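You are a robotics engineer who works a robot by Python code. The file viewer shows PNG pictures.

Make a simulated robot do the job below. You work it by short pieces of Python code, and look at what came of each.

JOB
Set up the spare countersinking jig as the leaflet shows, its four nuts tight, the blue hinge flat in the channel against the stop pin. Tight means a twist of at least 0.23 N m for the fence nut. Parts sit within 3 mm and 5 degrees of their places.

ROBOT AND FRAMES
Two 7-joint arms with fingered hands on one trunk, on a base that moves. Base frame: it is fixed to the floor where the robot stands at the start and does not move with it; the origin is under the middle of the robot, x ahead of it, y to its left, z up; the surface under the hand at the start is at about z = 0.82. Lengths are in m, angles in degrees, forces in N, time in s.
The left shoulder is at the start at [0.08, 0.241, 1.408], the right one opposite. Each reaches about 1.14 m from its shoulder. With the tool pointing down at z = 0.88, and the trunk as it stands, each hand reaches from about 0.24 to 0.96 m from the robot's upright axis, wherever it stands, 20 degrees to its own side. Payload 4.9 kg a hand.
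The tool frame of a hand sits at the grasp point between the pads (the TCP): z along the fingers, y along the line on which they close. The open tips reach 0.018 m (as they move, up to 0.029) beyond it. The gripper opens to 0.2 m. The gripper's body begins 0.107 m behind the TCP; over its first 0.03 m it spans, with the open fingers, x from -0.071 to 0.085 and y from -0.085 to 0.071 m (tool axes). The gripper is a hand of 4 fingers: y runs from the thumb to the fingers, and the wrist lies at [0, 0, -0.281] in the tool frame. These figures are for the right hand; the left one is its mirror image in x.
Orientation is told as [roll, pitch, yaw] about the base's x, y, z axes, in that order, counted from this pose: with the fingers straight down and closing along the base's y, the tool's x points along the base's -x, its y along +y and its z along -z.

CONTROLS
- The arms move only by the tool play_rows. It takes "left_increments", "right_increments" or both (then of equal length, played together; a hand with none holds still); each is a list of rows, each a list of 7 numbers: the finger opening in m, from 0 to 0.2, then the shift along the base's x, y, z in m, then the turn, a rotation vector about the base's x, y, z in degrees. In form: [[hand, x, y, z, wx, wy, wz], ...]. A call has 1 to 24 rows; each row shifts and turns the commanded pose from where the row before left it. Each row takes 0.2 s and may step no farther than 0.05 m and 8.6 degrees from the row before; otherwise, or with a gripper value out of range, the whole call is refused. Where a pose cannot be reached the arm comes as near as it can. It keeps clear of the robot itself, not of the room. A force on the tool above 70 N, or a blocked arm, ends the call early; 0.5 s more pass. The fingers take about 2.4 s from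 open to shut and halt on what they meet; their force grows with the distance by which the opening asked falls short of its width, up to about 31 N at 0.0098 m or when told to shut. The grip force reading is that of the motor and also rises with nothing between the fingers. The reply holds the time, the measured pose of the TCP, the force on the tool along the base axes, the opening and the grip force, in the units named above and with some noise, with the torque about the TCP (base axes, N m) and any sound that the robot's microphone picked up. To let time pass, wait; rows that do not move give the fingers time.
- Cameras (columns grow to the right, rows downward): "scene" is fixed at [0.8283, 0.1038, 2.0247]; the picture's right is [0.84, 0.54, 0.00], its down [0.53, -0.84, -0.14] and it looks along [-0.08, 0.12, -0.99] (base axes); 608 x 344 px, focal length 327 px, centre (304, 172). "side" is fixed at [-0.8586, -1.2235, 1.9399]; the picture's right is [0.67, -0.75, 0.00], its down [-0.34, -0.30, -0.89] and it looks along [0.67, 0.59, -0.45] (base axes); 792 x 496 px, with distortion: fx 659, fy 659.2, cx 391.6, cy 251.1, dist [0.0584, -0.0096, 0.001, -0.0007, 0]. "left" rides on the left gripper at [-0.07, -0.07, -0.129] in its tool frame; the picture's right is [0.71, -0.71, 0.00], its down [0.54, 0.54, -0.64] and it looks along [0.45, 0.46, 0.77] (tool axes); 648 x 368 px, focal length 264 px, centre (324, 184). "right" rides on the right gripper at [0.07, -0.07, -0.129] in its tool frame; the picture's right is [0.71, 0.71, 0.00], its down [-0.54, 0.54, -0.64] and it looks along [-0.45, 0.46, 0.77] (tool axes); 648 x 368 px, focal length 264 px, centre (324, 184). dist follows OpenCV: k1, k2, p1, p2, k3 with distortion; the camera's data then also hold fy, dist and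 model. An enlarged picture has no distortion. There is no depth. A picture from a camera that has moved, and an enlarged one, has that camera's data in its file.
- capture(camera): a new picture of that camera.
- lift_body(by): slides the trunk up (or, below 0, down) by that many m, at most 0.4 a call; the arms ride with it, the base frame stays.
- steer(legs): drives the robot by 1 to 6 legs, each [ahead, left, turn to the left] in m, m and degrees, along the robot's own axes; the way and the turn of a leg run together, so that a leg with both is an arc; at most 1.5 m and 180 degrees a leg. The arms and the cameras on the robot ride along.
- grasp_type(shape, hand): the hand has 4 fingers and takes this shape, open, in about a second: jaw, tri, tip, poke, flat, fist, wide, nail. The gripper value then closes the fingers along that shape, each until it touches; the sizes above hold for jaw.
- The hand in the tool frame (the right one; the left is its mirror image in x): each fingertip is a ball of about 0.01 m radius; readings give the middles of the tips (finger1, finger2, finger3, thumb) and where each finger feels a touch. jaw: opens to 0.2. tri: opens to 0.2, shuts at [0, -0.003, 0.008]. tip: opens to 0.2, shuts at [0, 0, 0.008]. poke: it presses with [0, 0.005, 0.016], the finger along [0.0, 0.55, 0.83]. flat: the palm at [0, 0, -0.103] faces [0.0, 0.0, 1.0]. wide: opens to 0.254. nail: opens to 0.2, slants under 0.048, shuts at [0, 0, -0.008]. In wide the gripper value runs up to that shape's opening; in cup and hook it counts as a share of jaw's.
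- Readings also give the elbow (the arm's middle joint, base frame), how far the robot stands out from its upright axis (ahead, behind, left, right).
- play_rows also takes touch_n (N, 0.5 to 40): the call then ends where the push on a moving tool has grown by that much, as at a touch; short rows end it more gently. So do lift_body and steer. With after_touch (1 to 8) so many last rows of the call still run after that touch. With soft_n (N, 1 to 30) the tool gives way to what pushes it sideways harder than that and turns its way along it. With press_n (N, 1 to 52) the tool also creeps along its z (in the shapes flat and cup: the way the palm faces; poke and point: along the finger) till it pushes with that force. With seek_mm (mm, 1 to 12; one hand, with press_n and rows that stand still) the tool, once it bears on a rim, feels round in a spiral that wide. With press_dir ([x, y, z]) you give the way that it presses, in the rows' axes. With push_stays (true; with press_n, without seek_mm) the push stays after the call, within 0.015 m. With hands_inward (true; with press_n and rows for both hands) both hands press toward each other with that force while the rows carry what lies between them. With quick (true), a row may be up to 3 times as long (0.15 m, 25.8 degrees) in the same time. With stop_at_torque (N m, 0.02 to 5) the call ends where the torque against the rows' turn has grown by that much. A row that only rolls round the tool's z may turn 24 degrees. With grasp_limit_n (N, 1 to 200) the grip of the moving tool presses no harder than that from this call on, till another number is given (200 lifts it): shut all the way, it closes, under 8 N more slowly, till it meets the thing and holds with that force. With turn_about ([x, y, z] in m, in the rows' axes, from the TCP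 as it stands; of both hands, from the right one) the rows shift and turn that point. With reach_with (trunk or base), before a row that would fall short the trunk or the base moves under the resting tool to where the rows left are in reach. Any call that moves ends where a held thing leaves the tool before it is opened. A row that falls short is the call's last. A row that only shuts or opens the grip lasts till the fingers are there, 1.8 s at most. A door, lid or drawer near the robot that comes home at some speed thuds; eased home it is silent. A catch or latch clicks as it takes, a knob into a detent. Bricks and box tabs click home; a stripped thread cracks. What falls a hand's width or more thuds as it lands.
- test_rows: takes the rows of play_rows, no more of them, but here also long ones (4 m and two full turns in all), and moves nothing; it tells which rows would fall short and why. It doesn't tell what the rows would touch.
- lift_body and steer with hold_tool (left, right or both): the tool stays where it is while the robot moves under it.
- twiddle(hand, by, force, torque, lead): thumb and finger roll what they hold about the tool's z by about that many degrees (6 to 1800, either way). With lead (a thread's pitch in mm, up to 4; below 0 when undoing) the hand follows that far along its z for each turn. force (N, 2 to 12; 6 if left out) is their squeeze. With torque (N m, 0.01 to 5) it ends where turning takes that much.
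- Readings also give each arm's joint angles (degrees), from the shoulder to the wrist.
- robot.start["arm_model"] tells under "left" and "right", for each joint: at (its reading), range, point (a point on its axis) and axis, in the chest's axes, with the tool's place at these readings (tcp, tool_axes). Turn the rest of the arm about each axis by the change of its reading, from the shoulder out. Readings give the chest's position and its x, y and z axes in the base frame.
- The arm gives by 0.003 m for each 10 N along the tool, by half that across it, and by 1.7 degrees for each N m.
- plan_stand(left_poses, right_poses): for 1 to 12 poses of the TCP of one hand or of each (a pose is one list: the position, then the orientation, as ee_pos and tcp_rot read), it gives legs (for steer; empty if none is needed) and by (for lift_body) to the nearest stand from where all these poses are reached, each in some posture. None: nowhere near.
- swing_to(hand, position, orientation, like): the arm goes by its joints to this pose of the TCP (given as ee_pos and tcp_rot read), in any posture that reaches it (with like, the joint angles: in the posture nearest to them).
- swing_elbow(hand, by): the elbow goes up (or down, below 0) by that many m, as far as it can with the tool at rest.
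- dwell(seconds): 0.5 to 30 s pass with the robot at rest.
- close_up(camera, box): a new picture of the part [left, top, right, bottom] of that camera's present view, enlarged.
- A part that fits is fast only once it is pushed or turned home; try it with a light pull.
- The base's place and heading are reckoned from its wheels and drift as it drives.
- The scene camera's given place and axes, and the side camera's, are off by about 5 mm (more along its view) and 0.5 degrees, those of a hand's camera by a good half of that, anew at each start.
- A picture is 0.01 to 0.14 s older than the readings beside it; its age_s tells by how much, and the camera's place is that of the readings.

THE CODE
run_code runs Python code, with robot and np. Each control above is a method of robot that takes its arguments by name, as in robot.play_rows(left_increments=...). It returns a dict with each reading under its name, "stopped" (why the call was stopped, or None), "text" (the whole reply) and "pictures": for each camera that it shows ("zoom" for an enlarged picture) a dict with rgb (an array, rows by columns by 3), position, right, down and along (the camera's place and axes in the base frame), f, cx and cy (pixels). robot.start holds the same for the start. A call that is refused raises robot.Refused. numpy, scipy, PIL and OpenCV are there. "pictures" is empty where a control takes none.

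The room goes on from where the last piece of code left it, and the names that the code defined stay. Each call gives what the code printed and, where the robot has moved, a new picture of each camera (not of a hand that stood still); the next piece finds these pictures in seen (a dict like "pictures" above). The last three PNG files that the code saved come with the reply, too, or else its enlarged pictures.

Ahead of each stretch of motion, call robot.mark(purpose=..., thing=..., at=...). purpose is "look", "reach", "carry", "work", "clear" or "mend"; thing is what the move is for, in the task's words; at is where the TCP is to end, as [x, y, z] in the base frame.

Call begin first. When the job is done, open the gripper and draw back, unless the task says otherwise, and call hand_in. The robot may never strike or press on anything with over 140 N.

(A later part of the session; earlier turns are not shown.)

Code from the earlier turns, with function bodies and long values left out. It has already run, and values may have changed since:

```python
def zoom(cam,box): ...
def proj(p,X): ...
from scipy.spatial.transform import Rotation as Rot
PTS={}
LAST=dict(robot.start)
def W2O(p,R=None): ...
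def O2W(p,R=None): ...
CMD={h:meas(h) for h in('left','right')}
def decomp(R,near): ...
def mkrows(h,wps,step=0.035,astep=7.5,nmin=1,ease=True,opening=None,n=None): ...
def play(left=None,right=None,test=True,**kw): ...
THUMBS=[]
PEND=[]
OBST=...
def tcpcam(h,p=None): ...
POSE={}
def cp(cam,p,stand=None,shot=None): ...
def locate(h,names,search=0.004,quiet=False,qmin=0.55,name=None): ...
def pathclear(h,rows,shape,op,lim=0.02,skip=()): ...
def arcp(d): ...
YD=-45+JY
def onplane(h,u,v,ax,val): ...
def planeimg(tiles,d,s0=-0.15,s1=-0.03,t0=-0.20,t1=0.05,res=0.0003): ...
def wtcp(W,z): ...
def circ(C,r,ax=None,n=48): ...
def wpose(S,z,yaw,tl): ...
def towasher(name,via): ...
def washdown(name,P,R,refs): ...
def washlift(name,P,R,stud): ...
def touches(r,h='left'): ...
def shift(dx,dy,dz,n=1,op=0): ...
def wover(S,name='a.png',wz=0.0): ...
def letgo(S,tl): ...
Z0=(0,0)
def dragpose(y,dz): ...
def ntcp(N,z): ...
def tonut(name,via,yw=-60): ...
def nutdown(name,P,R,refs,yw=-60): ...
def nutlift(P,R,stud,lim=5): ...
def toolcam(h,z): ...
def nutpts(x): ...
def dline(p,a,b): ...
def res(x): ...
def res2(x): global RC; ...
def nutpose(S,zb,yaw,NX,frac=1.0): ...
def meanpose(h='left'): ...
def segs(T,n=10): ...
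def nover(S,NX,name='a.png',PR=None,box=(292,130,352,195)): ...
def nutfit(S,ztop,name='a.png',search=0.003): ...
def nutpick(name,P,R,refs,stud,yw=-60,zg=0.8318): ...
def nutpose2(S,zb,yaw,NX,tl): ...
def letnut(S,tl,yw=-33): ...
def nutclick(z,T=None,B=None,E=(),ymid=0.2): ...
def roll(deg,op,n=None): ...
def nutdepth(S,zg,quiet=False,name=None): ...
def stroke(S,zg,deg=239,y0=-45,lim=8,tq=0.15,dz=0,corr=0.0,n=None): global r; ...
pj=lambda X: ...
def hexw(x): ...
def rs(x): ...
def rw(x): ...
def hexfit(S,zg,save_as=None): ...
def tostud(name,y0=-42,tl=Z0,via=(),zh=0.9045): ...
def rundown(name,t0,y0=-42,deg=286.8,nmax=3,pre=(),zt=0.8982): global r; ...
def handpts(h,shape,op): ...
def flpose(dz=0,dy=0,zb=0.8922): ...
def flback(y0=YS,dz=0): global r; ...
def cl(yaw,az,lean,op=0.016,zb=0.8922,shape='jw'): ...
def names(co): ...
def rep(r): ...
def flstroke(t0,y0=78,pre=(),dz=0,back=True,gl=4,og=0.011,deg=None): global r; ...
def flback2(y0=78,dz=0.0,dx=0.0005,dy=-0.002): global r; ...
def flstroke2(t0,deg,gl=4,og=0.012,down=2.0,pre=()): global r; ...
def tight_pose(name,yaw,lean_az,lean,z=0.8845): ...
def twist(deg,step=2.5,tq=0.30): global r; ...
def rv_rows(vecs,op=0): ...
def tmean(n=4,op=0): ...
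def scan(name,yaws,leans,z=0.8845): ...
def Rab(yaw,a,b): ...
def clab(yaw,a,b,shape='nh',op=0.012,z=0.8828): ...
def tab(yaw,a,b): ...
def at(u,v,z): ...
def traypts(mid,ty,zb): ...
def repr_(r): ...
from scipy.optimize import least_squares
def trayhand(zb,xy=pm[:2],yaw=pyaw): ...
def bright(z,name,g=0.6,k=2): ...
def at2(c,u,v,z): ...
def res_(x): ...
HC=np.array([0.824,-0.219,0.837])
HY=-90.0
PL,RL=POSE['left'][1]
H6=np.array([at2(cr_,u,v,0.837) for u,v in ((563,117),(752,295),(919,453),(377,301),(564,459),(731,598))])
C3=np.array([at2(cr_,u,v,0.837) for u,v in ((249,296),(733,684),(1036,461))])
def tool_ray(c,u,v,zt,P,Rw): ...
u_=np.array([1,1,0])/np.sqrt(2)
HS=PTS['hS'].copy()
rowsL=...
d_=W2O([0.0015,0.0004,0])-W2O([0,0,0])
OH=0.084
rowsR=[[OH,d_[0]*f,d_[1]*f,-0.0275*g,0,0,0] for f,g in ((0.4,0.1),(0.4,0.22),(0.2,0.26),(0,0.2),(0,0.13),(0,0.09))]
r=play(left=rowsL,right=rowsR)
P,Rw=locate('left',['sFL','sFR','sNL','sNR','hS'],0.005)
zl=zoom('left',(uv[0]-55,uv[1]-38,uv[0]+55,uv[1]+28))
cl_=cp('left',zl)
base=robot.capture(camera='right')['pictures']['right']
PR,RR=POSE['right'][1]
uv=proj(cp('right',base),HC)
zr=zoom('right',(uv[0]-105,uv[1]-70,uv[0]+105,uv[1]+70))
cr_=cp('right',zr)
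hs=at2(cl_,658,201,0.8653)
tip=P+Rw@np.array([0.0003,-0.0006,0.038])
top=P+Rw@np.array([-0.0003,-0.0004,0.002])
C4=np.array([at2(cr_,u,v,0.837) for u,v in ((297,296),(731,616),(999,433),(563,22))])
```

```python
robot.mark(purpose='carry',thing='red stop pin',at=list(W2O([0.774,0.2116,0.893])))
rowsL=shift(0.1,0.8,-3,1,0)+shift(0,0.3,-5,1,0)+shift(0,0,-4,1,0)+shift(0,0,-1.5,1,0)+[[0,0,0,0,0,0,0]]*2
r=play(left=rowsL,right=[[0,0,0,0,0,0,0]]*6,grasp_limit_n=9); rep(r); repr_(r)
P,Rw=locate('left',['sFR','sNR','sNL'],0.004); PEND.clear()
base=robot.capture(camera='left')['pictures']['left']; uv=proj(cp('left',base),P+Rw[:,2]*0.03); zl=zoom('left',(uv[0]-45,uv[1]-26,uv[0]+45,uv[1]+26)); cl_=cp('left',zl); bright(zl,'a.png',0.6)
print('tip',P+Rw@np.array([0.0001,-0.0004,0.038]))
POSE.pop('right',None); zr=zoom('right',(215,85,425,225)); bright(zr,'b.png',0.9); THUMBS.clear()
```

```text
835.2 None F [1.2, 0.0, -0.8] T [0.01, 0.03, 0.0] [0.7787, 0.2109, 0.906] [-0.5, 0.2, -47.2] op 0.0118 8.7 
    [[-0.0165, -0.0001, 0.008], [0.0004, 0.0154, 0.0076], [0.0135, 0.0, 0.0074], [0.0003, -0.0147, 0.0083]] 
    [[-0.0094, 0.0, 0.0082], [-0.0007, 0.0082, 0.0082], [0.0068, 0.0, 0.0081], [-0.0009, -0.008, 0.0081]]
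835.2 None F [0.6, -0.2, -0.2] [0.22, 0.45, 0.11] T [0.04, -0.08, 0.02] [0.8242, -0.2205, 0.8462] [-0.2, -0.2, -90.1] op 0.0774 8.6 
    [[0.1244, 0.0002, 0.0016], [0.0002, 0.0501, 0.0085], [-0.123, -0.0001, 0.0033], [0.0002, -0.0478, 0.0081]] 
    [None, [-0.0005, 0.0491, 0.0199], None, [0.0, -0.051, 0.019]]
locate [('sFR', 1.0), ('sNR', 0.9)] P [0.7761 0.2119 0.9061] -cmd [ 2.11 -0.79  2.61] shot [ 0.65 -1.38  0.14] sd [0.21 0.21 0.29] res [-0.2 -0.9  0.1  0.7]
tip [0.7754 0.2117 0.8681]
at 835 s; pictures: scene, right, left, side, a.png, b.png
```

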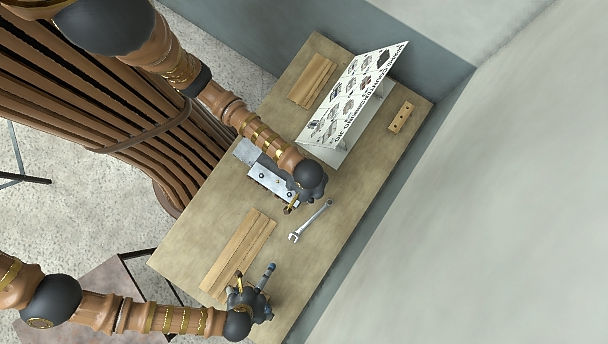

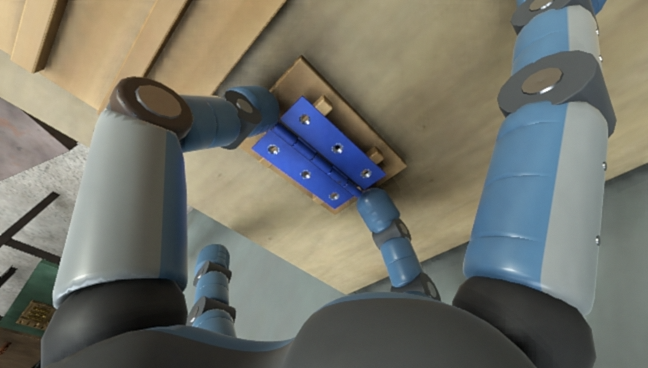

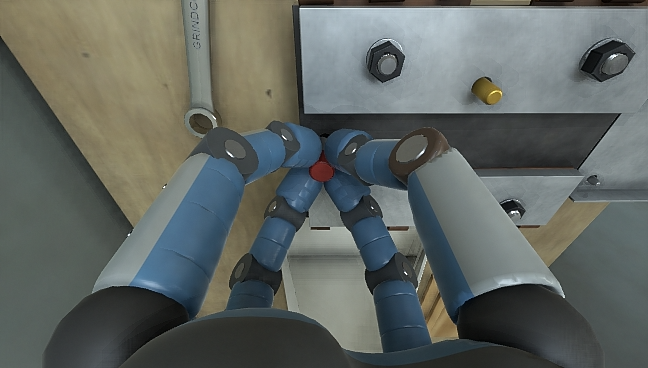

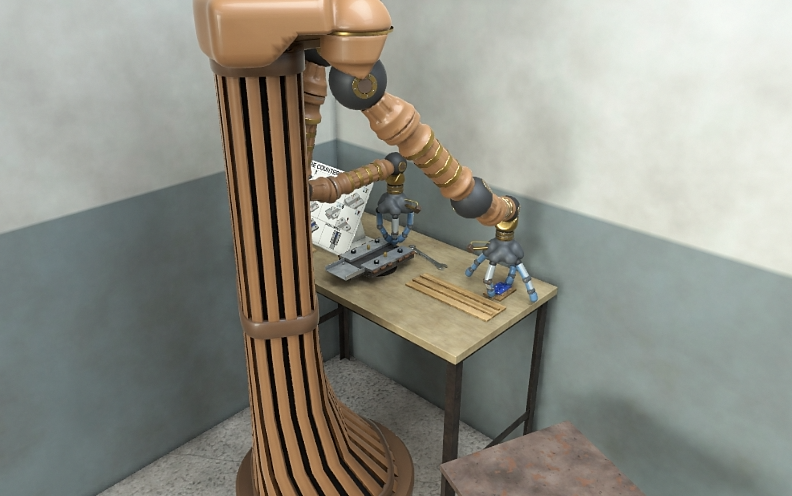

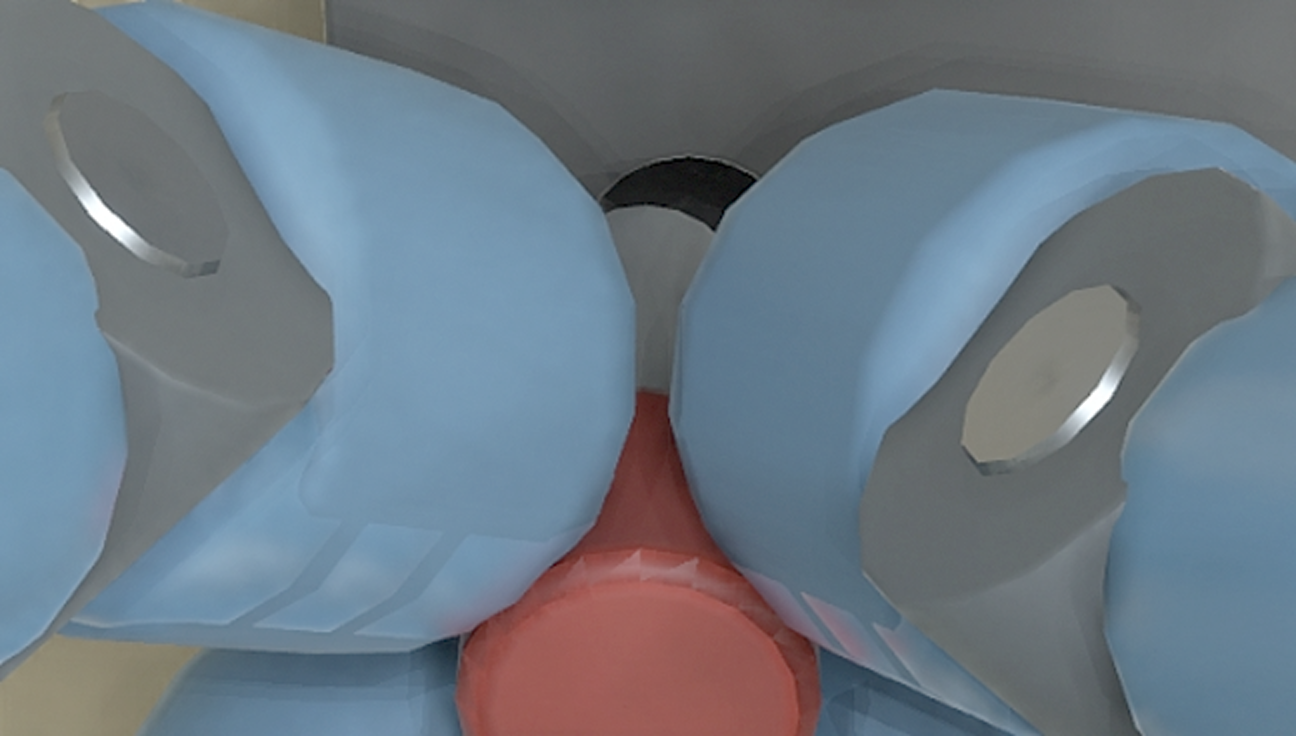

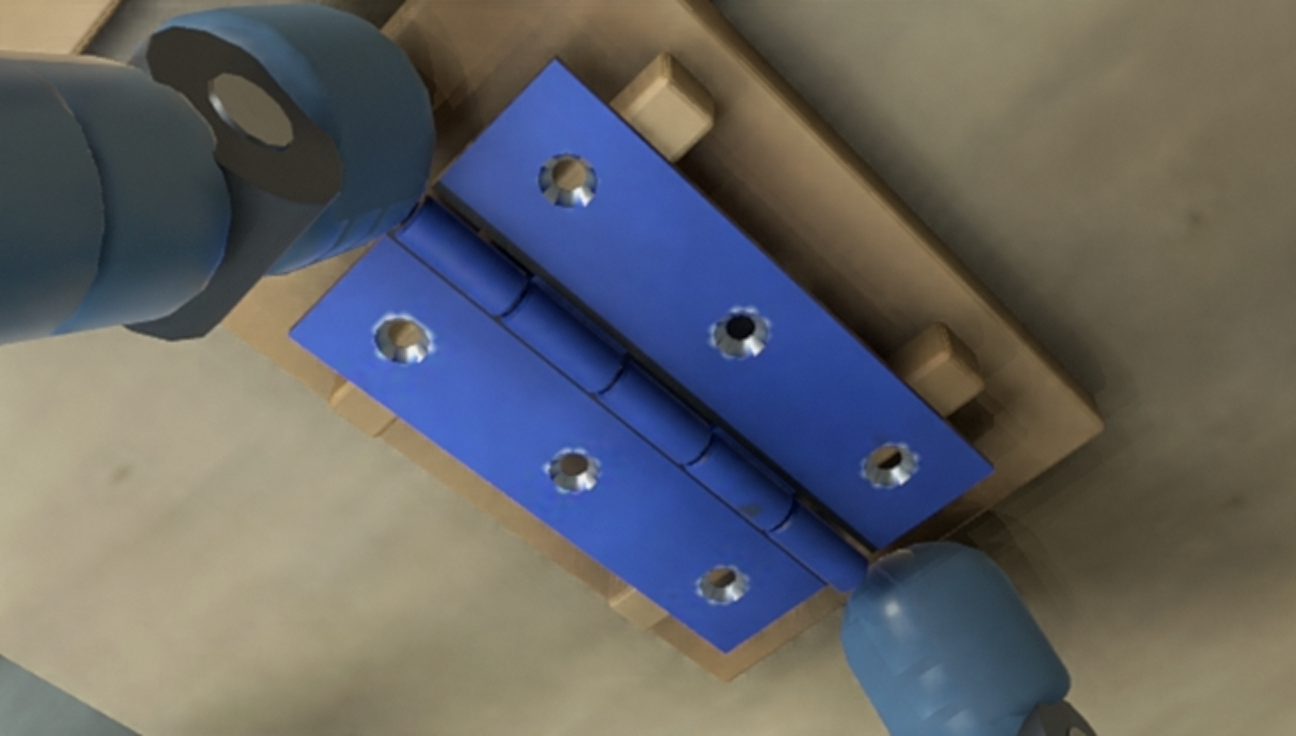

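```python
r=play(left=shift(-1.7,-0.3,0,1,0)+[[0,0,0,0,0,0,0]]+shift(0,0,-7,4,0),touch_n=3); rep(r)
P,Rw=locate('left',['sFR','sNR','sNL'],0.004); PEND.clear(); print('tip',P+Rw@np.array([0.0001,-0.0004,0.038]))
if r['stopped'] is None:
    r=play(left=shift(0,0,-11,5,0),touch_n=4); rep(r)
    P,Rw=locate('left',['sFR','sNR','sNL'],0.004); PEND.clear(); print('tip',P+Rw@np.array([0.0001,-0.0004,0.038]))
base=robot.capture(camera='left')['pictures']['left']; uv=proj(cp('left',base),P+Rw[:,2]*0.02); zl=zoom('left',(uv[0]-50,uv[1]-28,uv[0]+50,uv[1]+30)); cl_=cp('left',zl); bright(zl,'a.png',0.6); THUMBS.clear()
```

```text
836.7 None F [0.6, -0.6, 0.2] T [0.01, 0.02, 0.01] [0.7769, 0.2106, 0.8996] [-0.5, 0.2, -47.2] op 0.0118 8.5 
    [[-0.0165, -0.0001, 0.008], [-0.0014, 0.0143, 0.0084], [0.0135, 0.0, 0.0074], [0.0003, -0.0147, 0.0083]] 
    [[-0.0094, -0.0003, 0.0083], [-0.0022, 0.0085, 0.0074], [0.007, 0.0012, 0.0074], [-0.0014, -0.0075, 0.0077]]
locate [('sFR', 1.0), ('sNR', 0.88), ('sNL', 0.61)] P [0.7744 0.2109 0.8999] -cmd [ 2.15 -1.55  3.43] shot [ 0.29 -1.77  1.  ] sd [0.2  0.19 0.25] res [-0.  -0.4  0.1  0.  -0.2  0.4]
tip [0.7738 0.2106 0.8619]
838.3 stopped in row 5 (left hand): the force on the tool changed by as much as was asked; the commanded pose now lies on the row's line, as far along as the tool got F [-1.3, 0.7, 0.2] T [0.04, 0.01, -0.01] [0.7772, 0.2095, 0.8926] [-0.6, 0.3, -47.2] op 0.0121 9.2 
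    [[-0.0158, 0.001, 0.0068], [-0.0003, 0.0145, 0.0081], [0.0135, 0.0, 0.0074], [0.0003, -0.0147, 0.0083]] 
    [[-0.0089, -0.0002, 0.006], [-0.0006, 0.0085, 0.0078], [0.007, -0.0001, 0.0079], [-0.0005, -0.0076, 0.008]]
locate [('sFR', 1.0), ('sNR', 0.74), ('sNL', 0.62)] P [0.7746 0.2111 0.893 ] -cmd [ 1.08 -0.65  0.14] shot [ 1.11 -0.83  0.31] sd [0.19 0.18 0.25] res [ 0.1 -0.3  0.4  0.1 -0.7  0.1]
tip [0.7738 0.2108 0.855 ]
at 838 s; pictures: scene, left, side, a.png
```

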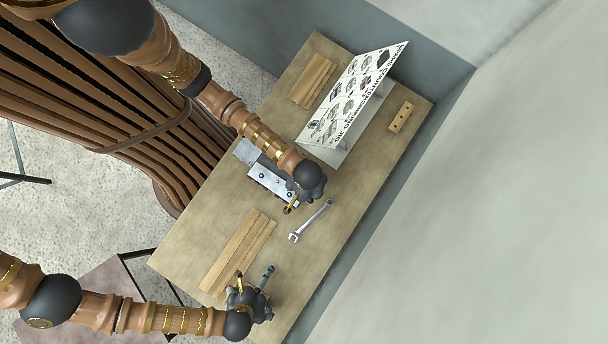

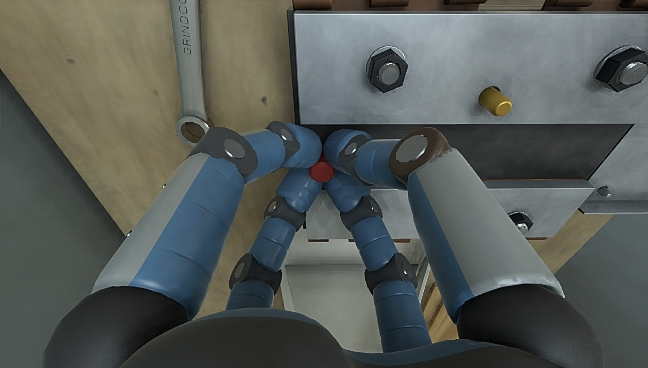

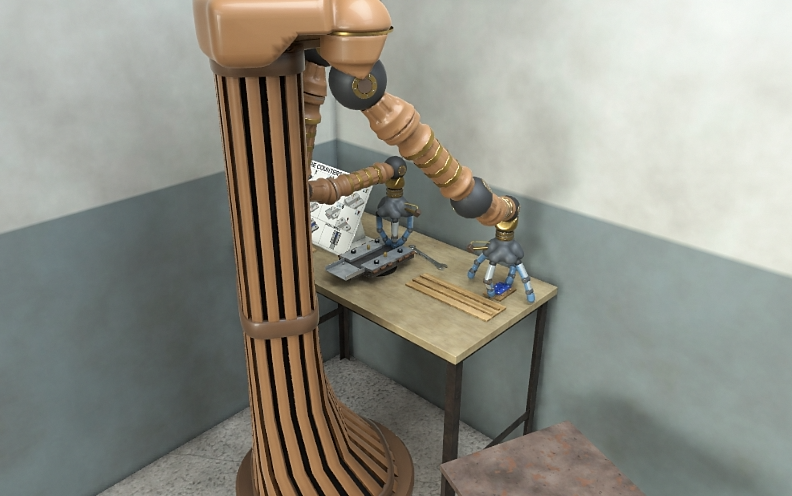

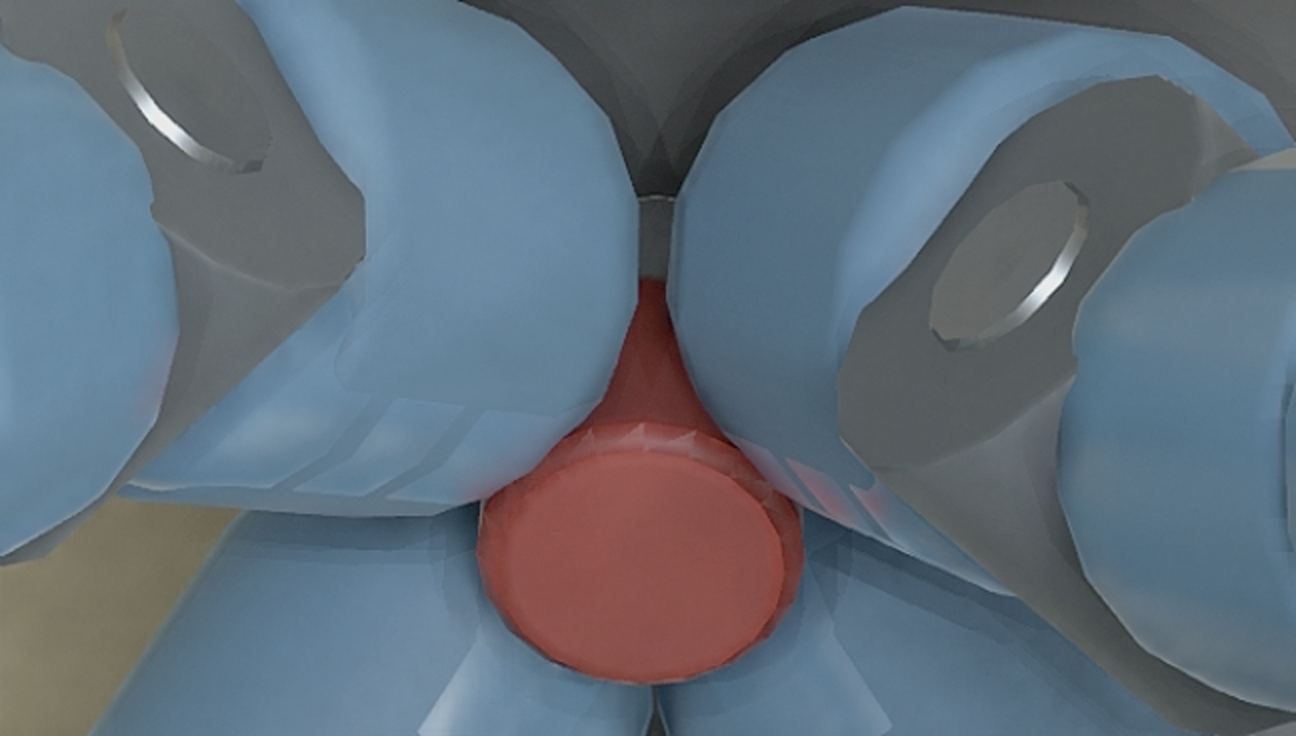

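```python
robot.mark(purpose='mend',thing='blue hinge',at=list(W2O([0.8255,-0.2185,0.848])))
r=play(left=[[0.023,0,0,0,0,0,0]],right=[[0.084,0,0,0,0,0,0]],test=False); rep(r); repr_(r)
P,Rw=locate('left',['sFR','sNR','sNL'],0.004); PEND.clear()
base=robot.capture(camera='left')['pictures']['left']; uv=proj(cp('left',base),P+Rw[:,2]*0.012); zl=zoom('left',(uv[0]-50,uv[1]-28,uv[0]+50,uv[1]+30)); cl_=cp('left',zl); bright(zl,'a.png',0.6); THUMBS.clear()
print('expected top',proj(cl_,np.array([0.7738,0.2113,0.8903]))*2+0.5,proj(cl_,np.array([0.7738,0.2113,0.8923]))*2+0.5)
r=play(left=shift(0,0,3,1,0.023)+shift(0,0,8,1,0.023)+shift(0,0,12,1,0.024)+shift(-3,0,12,1,0.027)+shift(-6,0,8,1,0.03)+shift(-5,0,3,1,0.03),right=shift(0,0,2.0,1,0.084)+[[0.084,0,0,0,0,0,0]]+[[0,0,0,0,0,0,0]]*4,grasp_limit_n=9); repr_(r)
POSE.pop('right',None); zr=zoom('right',(215,85,425,225)); bright(zr,'b.png',0.9)
```

```text
839.7 None F [-0.1, 0.6, 0.3] T [0.01, 0.01, 0.01] [0.7776, 0.2099, 0.8923] [-0.5, 0.2, -47.2] op 0.0227 0.2 
    [[-0.0211, 0.0005, 0.0073], [-0.0001, 0.0216, 0.0078], [0.0212, 0.0002, 0.0084], [0.0005, -0.0209, 0.008]] 
    None
839.7 None F [-0.1, 0.2, -0.5] [0.14, 0.07, -0.24] T [0.0, 0.0, 0.02] [0.8241, -0.2204, 0.8464] [-0.3, -0.2, -90.1] op 0.0842 0.0 
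    [[0.1468, -0.0006, -0.0127], [-0.0005, 0.0517, 0.0089], [-0.1451, 0.0002, -0.0131], [-0.0005, -0.0519, 0.0079]] 
    None
locate [('sFR', 0.99)] P [0.7747 0.2117 0.892 ] -cmd [ 1.22 -0.07 -0.83] shot [ 0.88 -0.72 -0.42] sd [0.29 0.34 0.88] res [-0.1 -0.1]
expected top [665.8232 471.936 ] [666.1441 497.2253]
841.4 None F [0.2, 0.2, 0.0] None T [0.0, 0.01, -0.03] [0.824, -0.2211, 0.8496] [-0.5, -0.3, -90.2] op 0.0719 9.9 
    [[0.1348, -0.0004, -0.0049], [0.0011, 0.044, 0.0071], [-0.1353, -0.0001, -0.004], [-0.0001, -0.0436, 0.0078]] 
    [None, [-0.0003, 0.0375, 0.0088], None, [0.0, -0.0381, 0.009]]
at 841 s; pictures: scene, right, left, side, a.png, b.png
```

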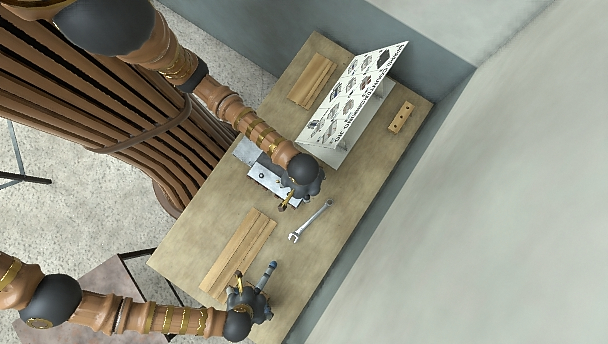

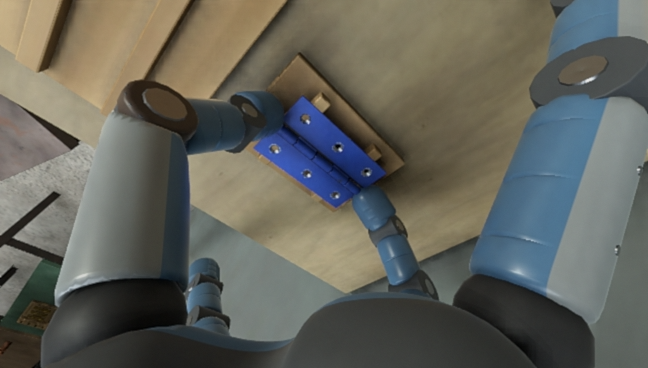

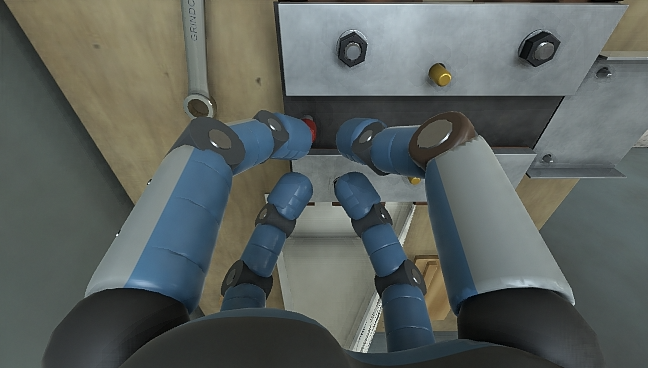

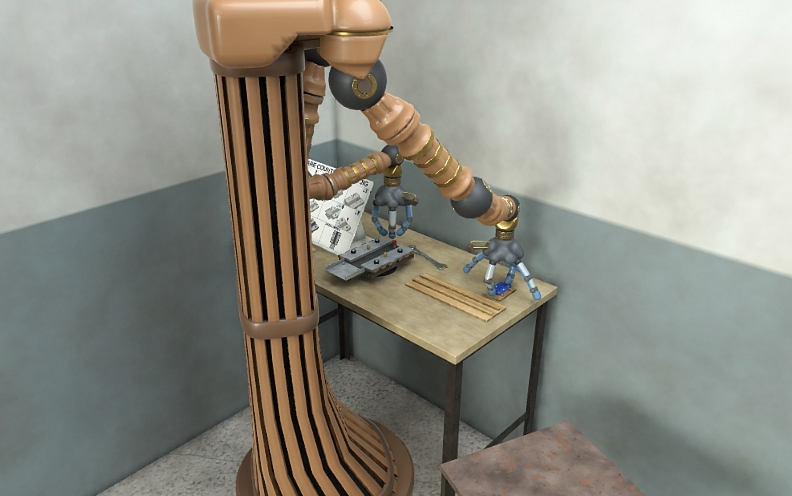

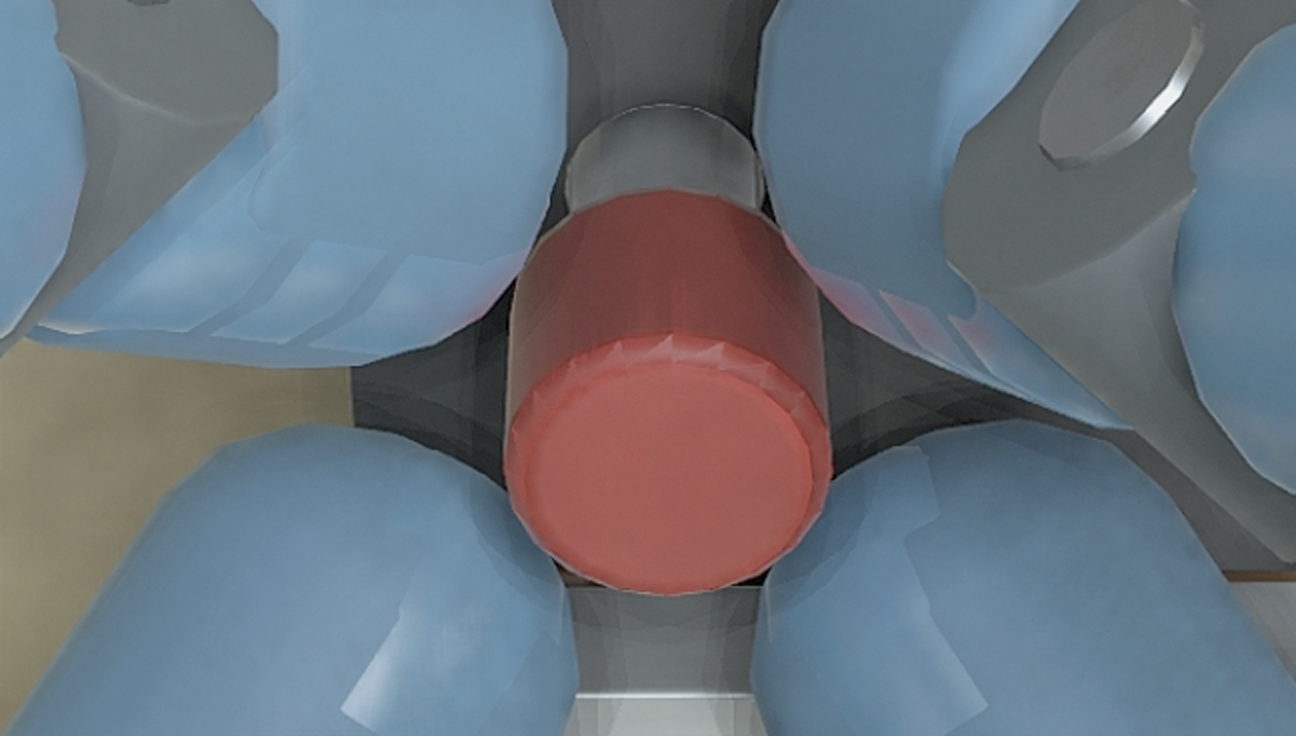

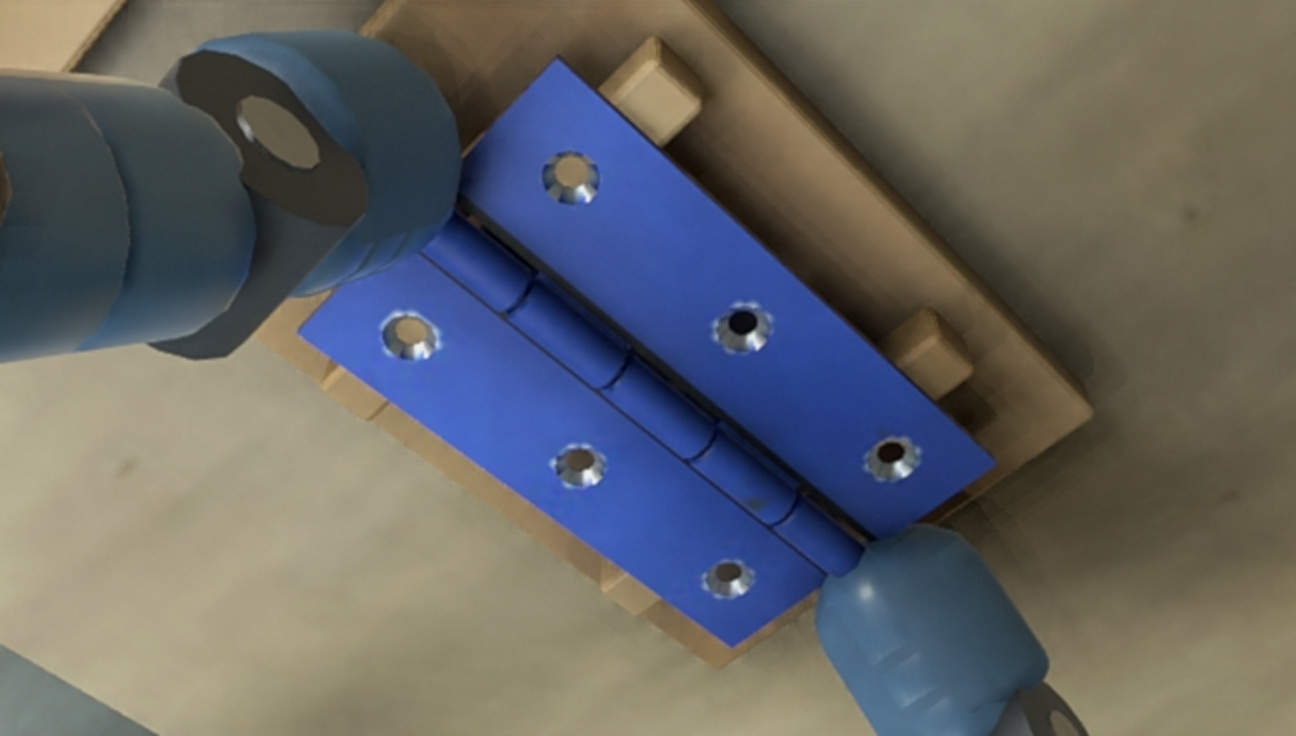

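```python
robot.mark(purpose='clear',thing='red stop pin',at=list(W2O([0.50,0.52,1.02])))
OBST['red']=(np.array([0.7738,0.2113,0.878]),np.eye(3),np.array([0.0078,0.0078,0.013]))
rowsL=mkrows('left',[((0.70,0.205,0.955),YD,Z0,0.04),((0.585,0.255,0.985),YD,Z0,0.06),((0.52,0.40,1.01),YD,Z0,0.08),((0.50,0.53,1.02),YD,Z0,0.08)],step=0.04,astep=8,ease='soft')
print(len(rowsL),pathclear('left',rowsL,'jw',None,0.04)); print(robot.test_rows(left_increments=rowsL)['text'])
r=play(left=rowsL,right=shift(0,0,-4.2,3,0)+[[0,0,0,0,0,0,0]]); repr_(r); print(r['left_ee_pos'],r['left_elbow'],r['left_joint angles'])
POSE.pop('right',None); zr=zoom('right',(215,85,425,225)); bright(zr,'b.png',0.9)
```

```text
15 {('red', 'tip'): (32.5, 0)}
every row is in reach
left fingertips at the last pose, as now bent (base frame): [[0.523, 0.513, 1.011], [0.525, 0.548, 1.011], [0.49, 0.549, 1.011], [0.488, 0.514, 1.011]]
844.7 None F [-0.9, -0.7, 5.0] None T [-0.03, -0.06, 0.02] [0.8234, -0.2198, 0.8475] [-0.2, -0.3, -90.3] op 0.0719 8.3 
    [[0.116, -0.0003, 0.0059], [0.0011, 0.044, 0.0071], [-0.1155, -0.0005, 0.0064], [-0.0005, -0.0437, 0.0073]] 
    [None, [0.0004, 0.0384, 0.0104], None, [0.0002, -0.0383, 0.0075]]
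[0.5059, 0.5311, 1.0198] [0.1339, 0.3495, 1.3392] [14.5, -52.9, 55.2, 125.8, 41.1, -88.9, 20.3]
at 845 s; pictures: scene, left, side, b.png
```

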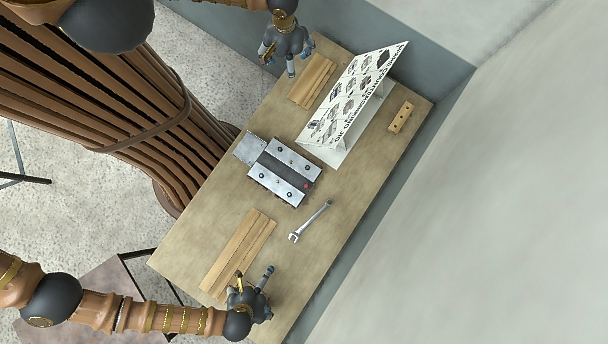

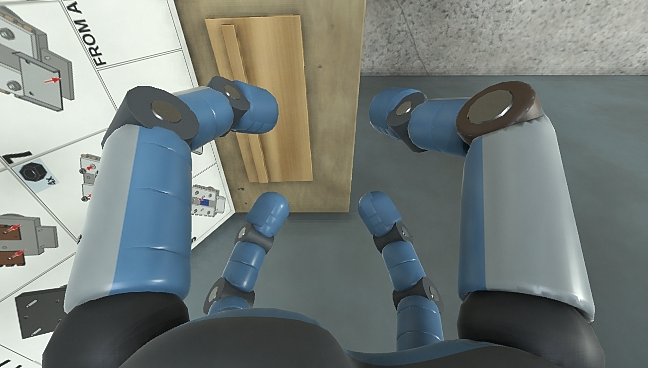

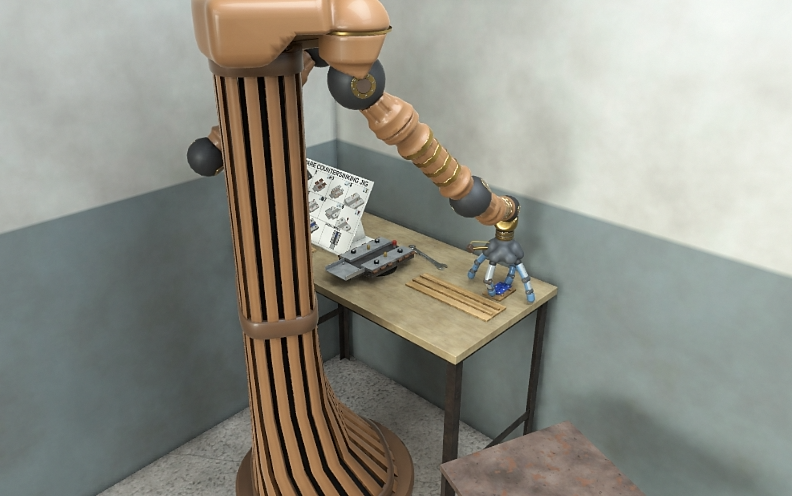

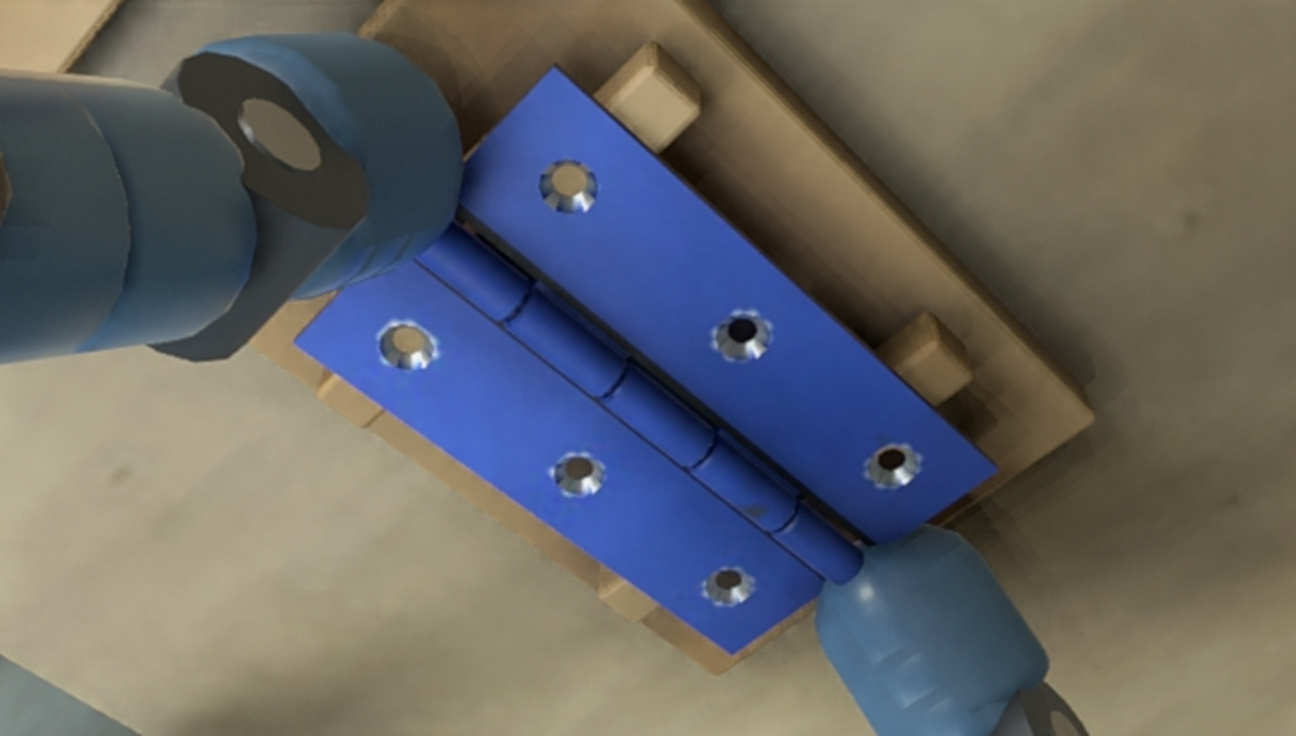

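```python
robot.mark(purpose='carry',thing='blue hinge',at=list(W2O([0.645,0.2157,0.887])))
r=play(right=shift(0,0,4,1,0)+shift(0,0,6,1,0)+shift(0,0,9,1,0)+[[0,0,0,0,0,0,0]]*2); repr_(r)
POSE.pop('right',None); base=robot.capture(camera='right')['pictures']['right']; POSE['right']=(LAST['t'],O2W(*tcpcam('right',base))); PR,RR=POSE['right'][1]
zr=zoom('right',(215,85,425,225)); cr_=cp('right',zr); bright(zr,'b.png',0.9)
pcs=robot.capture(camera='side')['pictures']['side']; uv=proj(cp('side',pcs),HC+[0,0,0.015]); zH2=zoom('side',(uv[0]-36,uv[1]-22,uv[0]+36,uv[1]+22)); bright(zH2,'c.png',0.9,1.5)
```

```text
846.0 stopped in row 5 (right hand): the held thing left the tool; the commanded pose is now the measured one F [-0.3, -0.7, 0.2] [-0.52, 0.03, -0.02] T [0.0, 0.0, -0.03] [0.8234, -0.2206, 0.8623] [-0.3, -0.3, -90.2] op 0.0511 0.0 
    [[0.1452, -0.0003, -0.013], [0.0003, 0.0351, 0.0082], [-0.1448, -0.0002, -0.0135], [0.0, -0.037, 0.0076]] 
    None
at 847 s; pictures: scene, right, side, b.png, c.png
```

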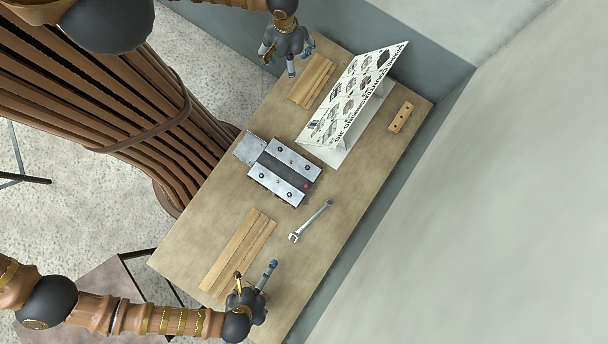

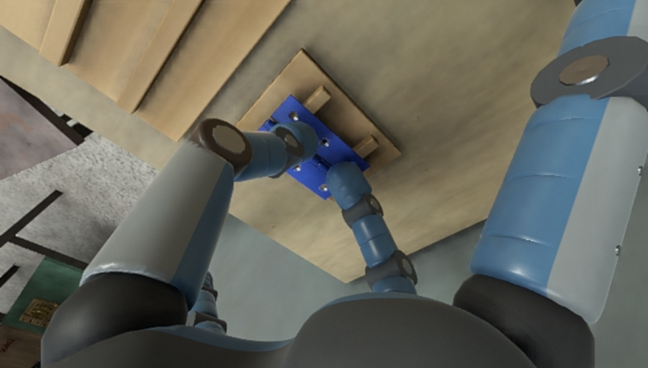

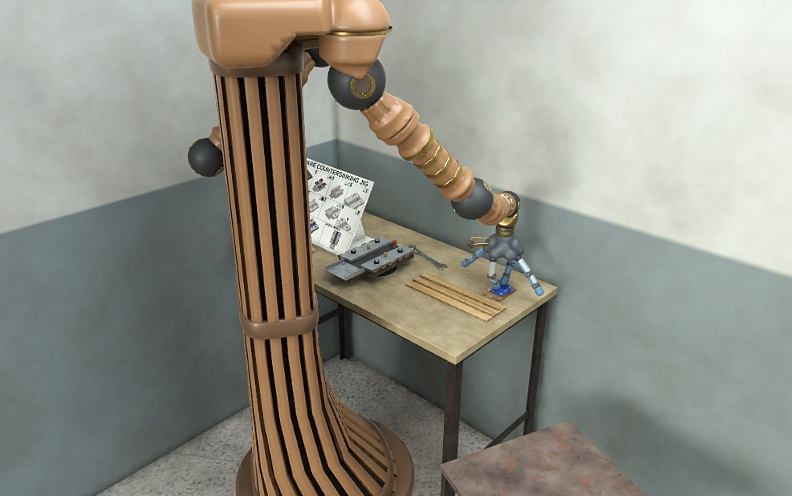

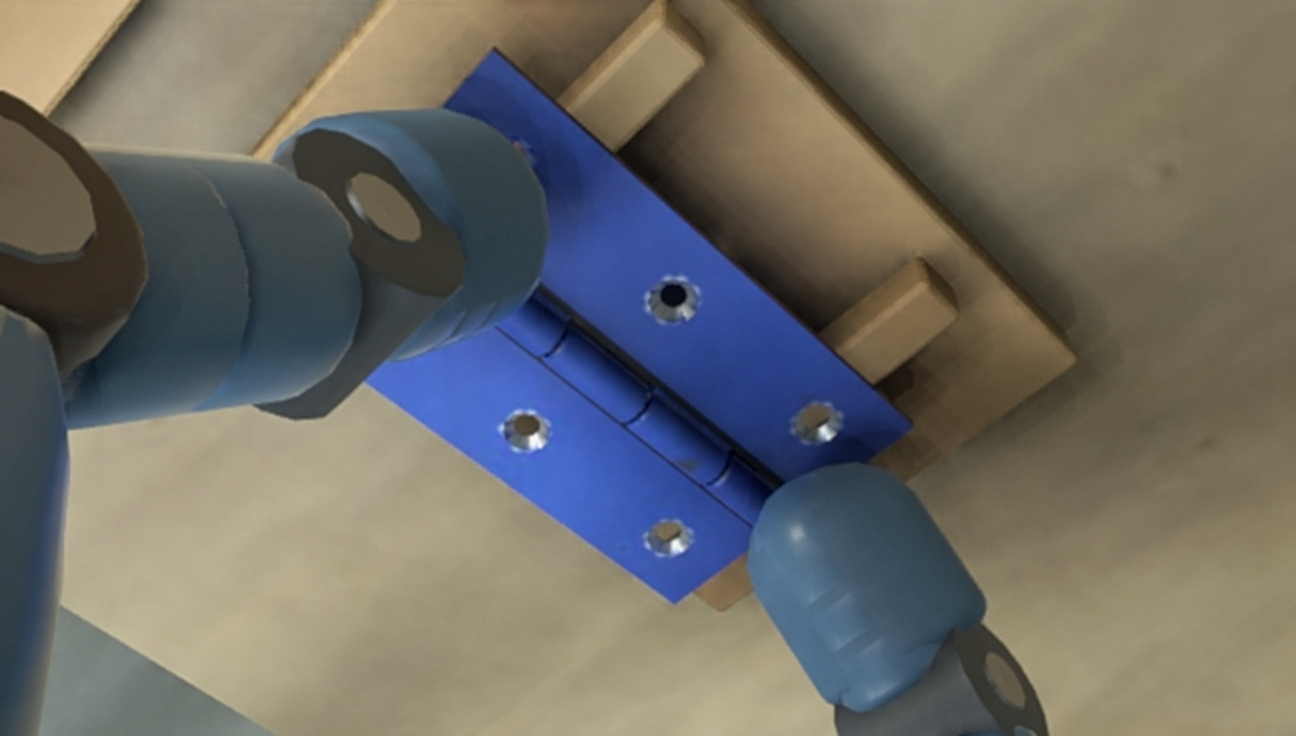

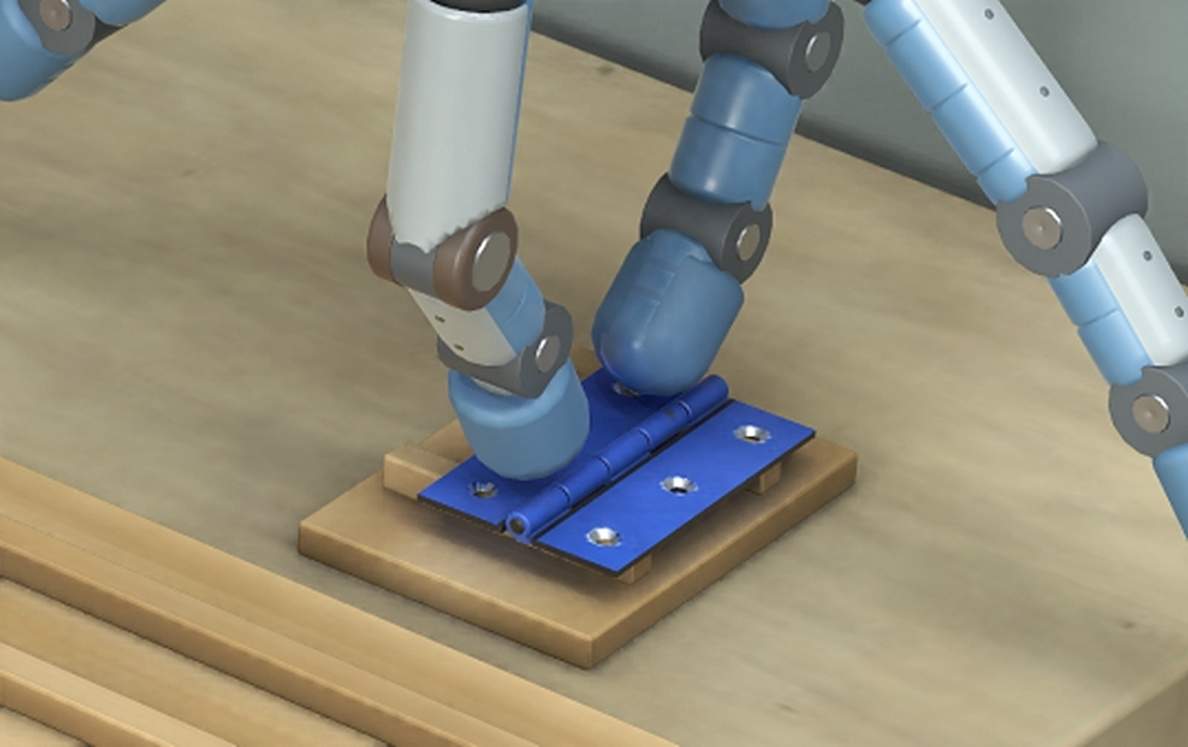

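```python
MH=np.array([[-0.0375,0.0234,0],[-0.0375,-0.0234,0],[0.0375,-0.0234,0],[0.0375,0.0234,0],[-0.0275,0.0144,0],[0,0.0144,0],[0.0275,0.0144,0],[-0.0275,-0.0144,0],[0,-0.0144,0],[0.0275,-0.0144,0]])
def hingefit(c,U,x0,flat=False):
    idx=[i for i,u in enumerate(U) if u is not None]; Uu=(np.array([U[i] for i in idx],float)-0.5)/2
    def res_(x): return np.r_[(proj(c,MH[idx]@Rot.from_rotvec(x[3:]).as_matrix().T+x[:3])-Uu).ravel()/0.7,(x[3:5]/0.002 if flat else x[3:5]/0.3)]
    s=least_squares(res_,np.r_[x0,0,0,0],x_scale=0.001); return s.x,np.abs(s.fun).max()
for nm,U in (('first pinch',[(558,57),(299,332),(734,648),(995,464),(571,178),(743,327),(892,458),(411,336),(579,466),(728,579)]),('before lift',[(555,67),(294,343),(732,655),(998,469),(568,186),(742,336),(893,466),(408,344),(578,474),(728,586)])):
    x,e=hingefit(cr_,U,PR-[0,0,0.011],True); Rh=Rot.from_rotvec(x[3:]).as_matrix()
    print(nm,'leaf top centre in tool',np.round(RR.T@(x[:3]-PR)*1000,2),'yaw',np.degrees(x[5]).round(2),'err',e.round(1),'knuckle ends',[np.round(RR.T@(x[:3]+Rh@[s*0.0375,0,0.0018]-PR)*1000,1) for s in (-1,1)])
x,e=hingefit(cr_,[(494,47),None,(675,604),(914,427),None,(673,299),(818,423),None,(525,430),(669,538)],HC,True); print('now',np.round(x[:3],4),np.degrees(x[3:]).round(2),e,'hand',PR)
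print('board',at2(cr_,1077,360,0.8265),at2(cr_,721,611,0.8265),'rails',at2(cr_,918,259,0.835),at2(cr_,956,302,0.835))
zk=zoom('side',(uv[0]-14,uv[1]+1,uv[0]+6,uv[1]+14)); bright(zk,'c.png',0.7,1.5)
```

```text
first pinch leaf top centre in tool [-0.33 -0.58 11.95] yaw 0.7 err 1.3 knuckle ends [array([ -0.6, -38.1,  10.4]), array([-0.1, 36.9,  9.9])]
before lift leaf top centre in tool [-0.6  -0.51 10.54] yaw 0.92 err 1.3 knuckle ends [array([ -1. , -38. ,   8.9]), array([-0.2, 37. ,  8.5])]
now [ 0.8209 -0.2286  0.8384] [-0.02 -0.    0.71] 0.8249169626651565 hand [ 0.8248 -0.2197  0.8631]
board [ 0.8727 -0.1853  0.8265] [ 0.8731 -0.255   0.8265] rails [ 0.8397 -0.1892  0.835 ] [ 0.8482 -0.1896  0.835 ]
at 847 s; pictures: c.png
```

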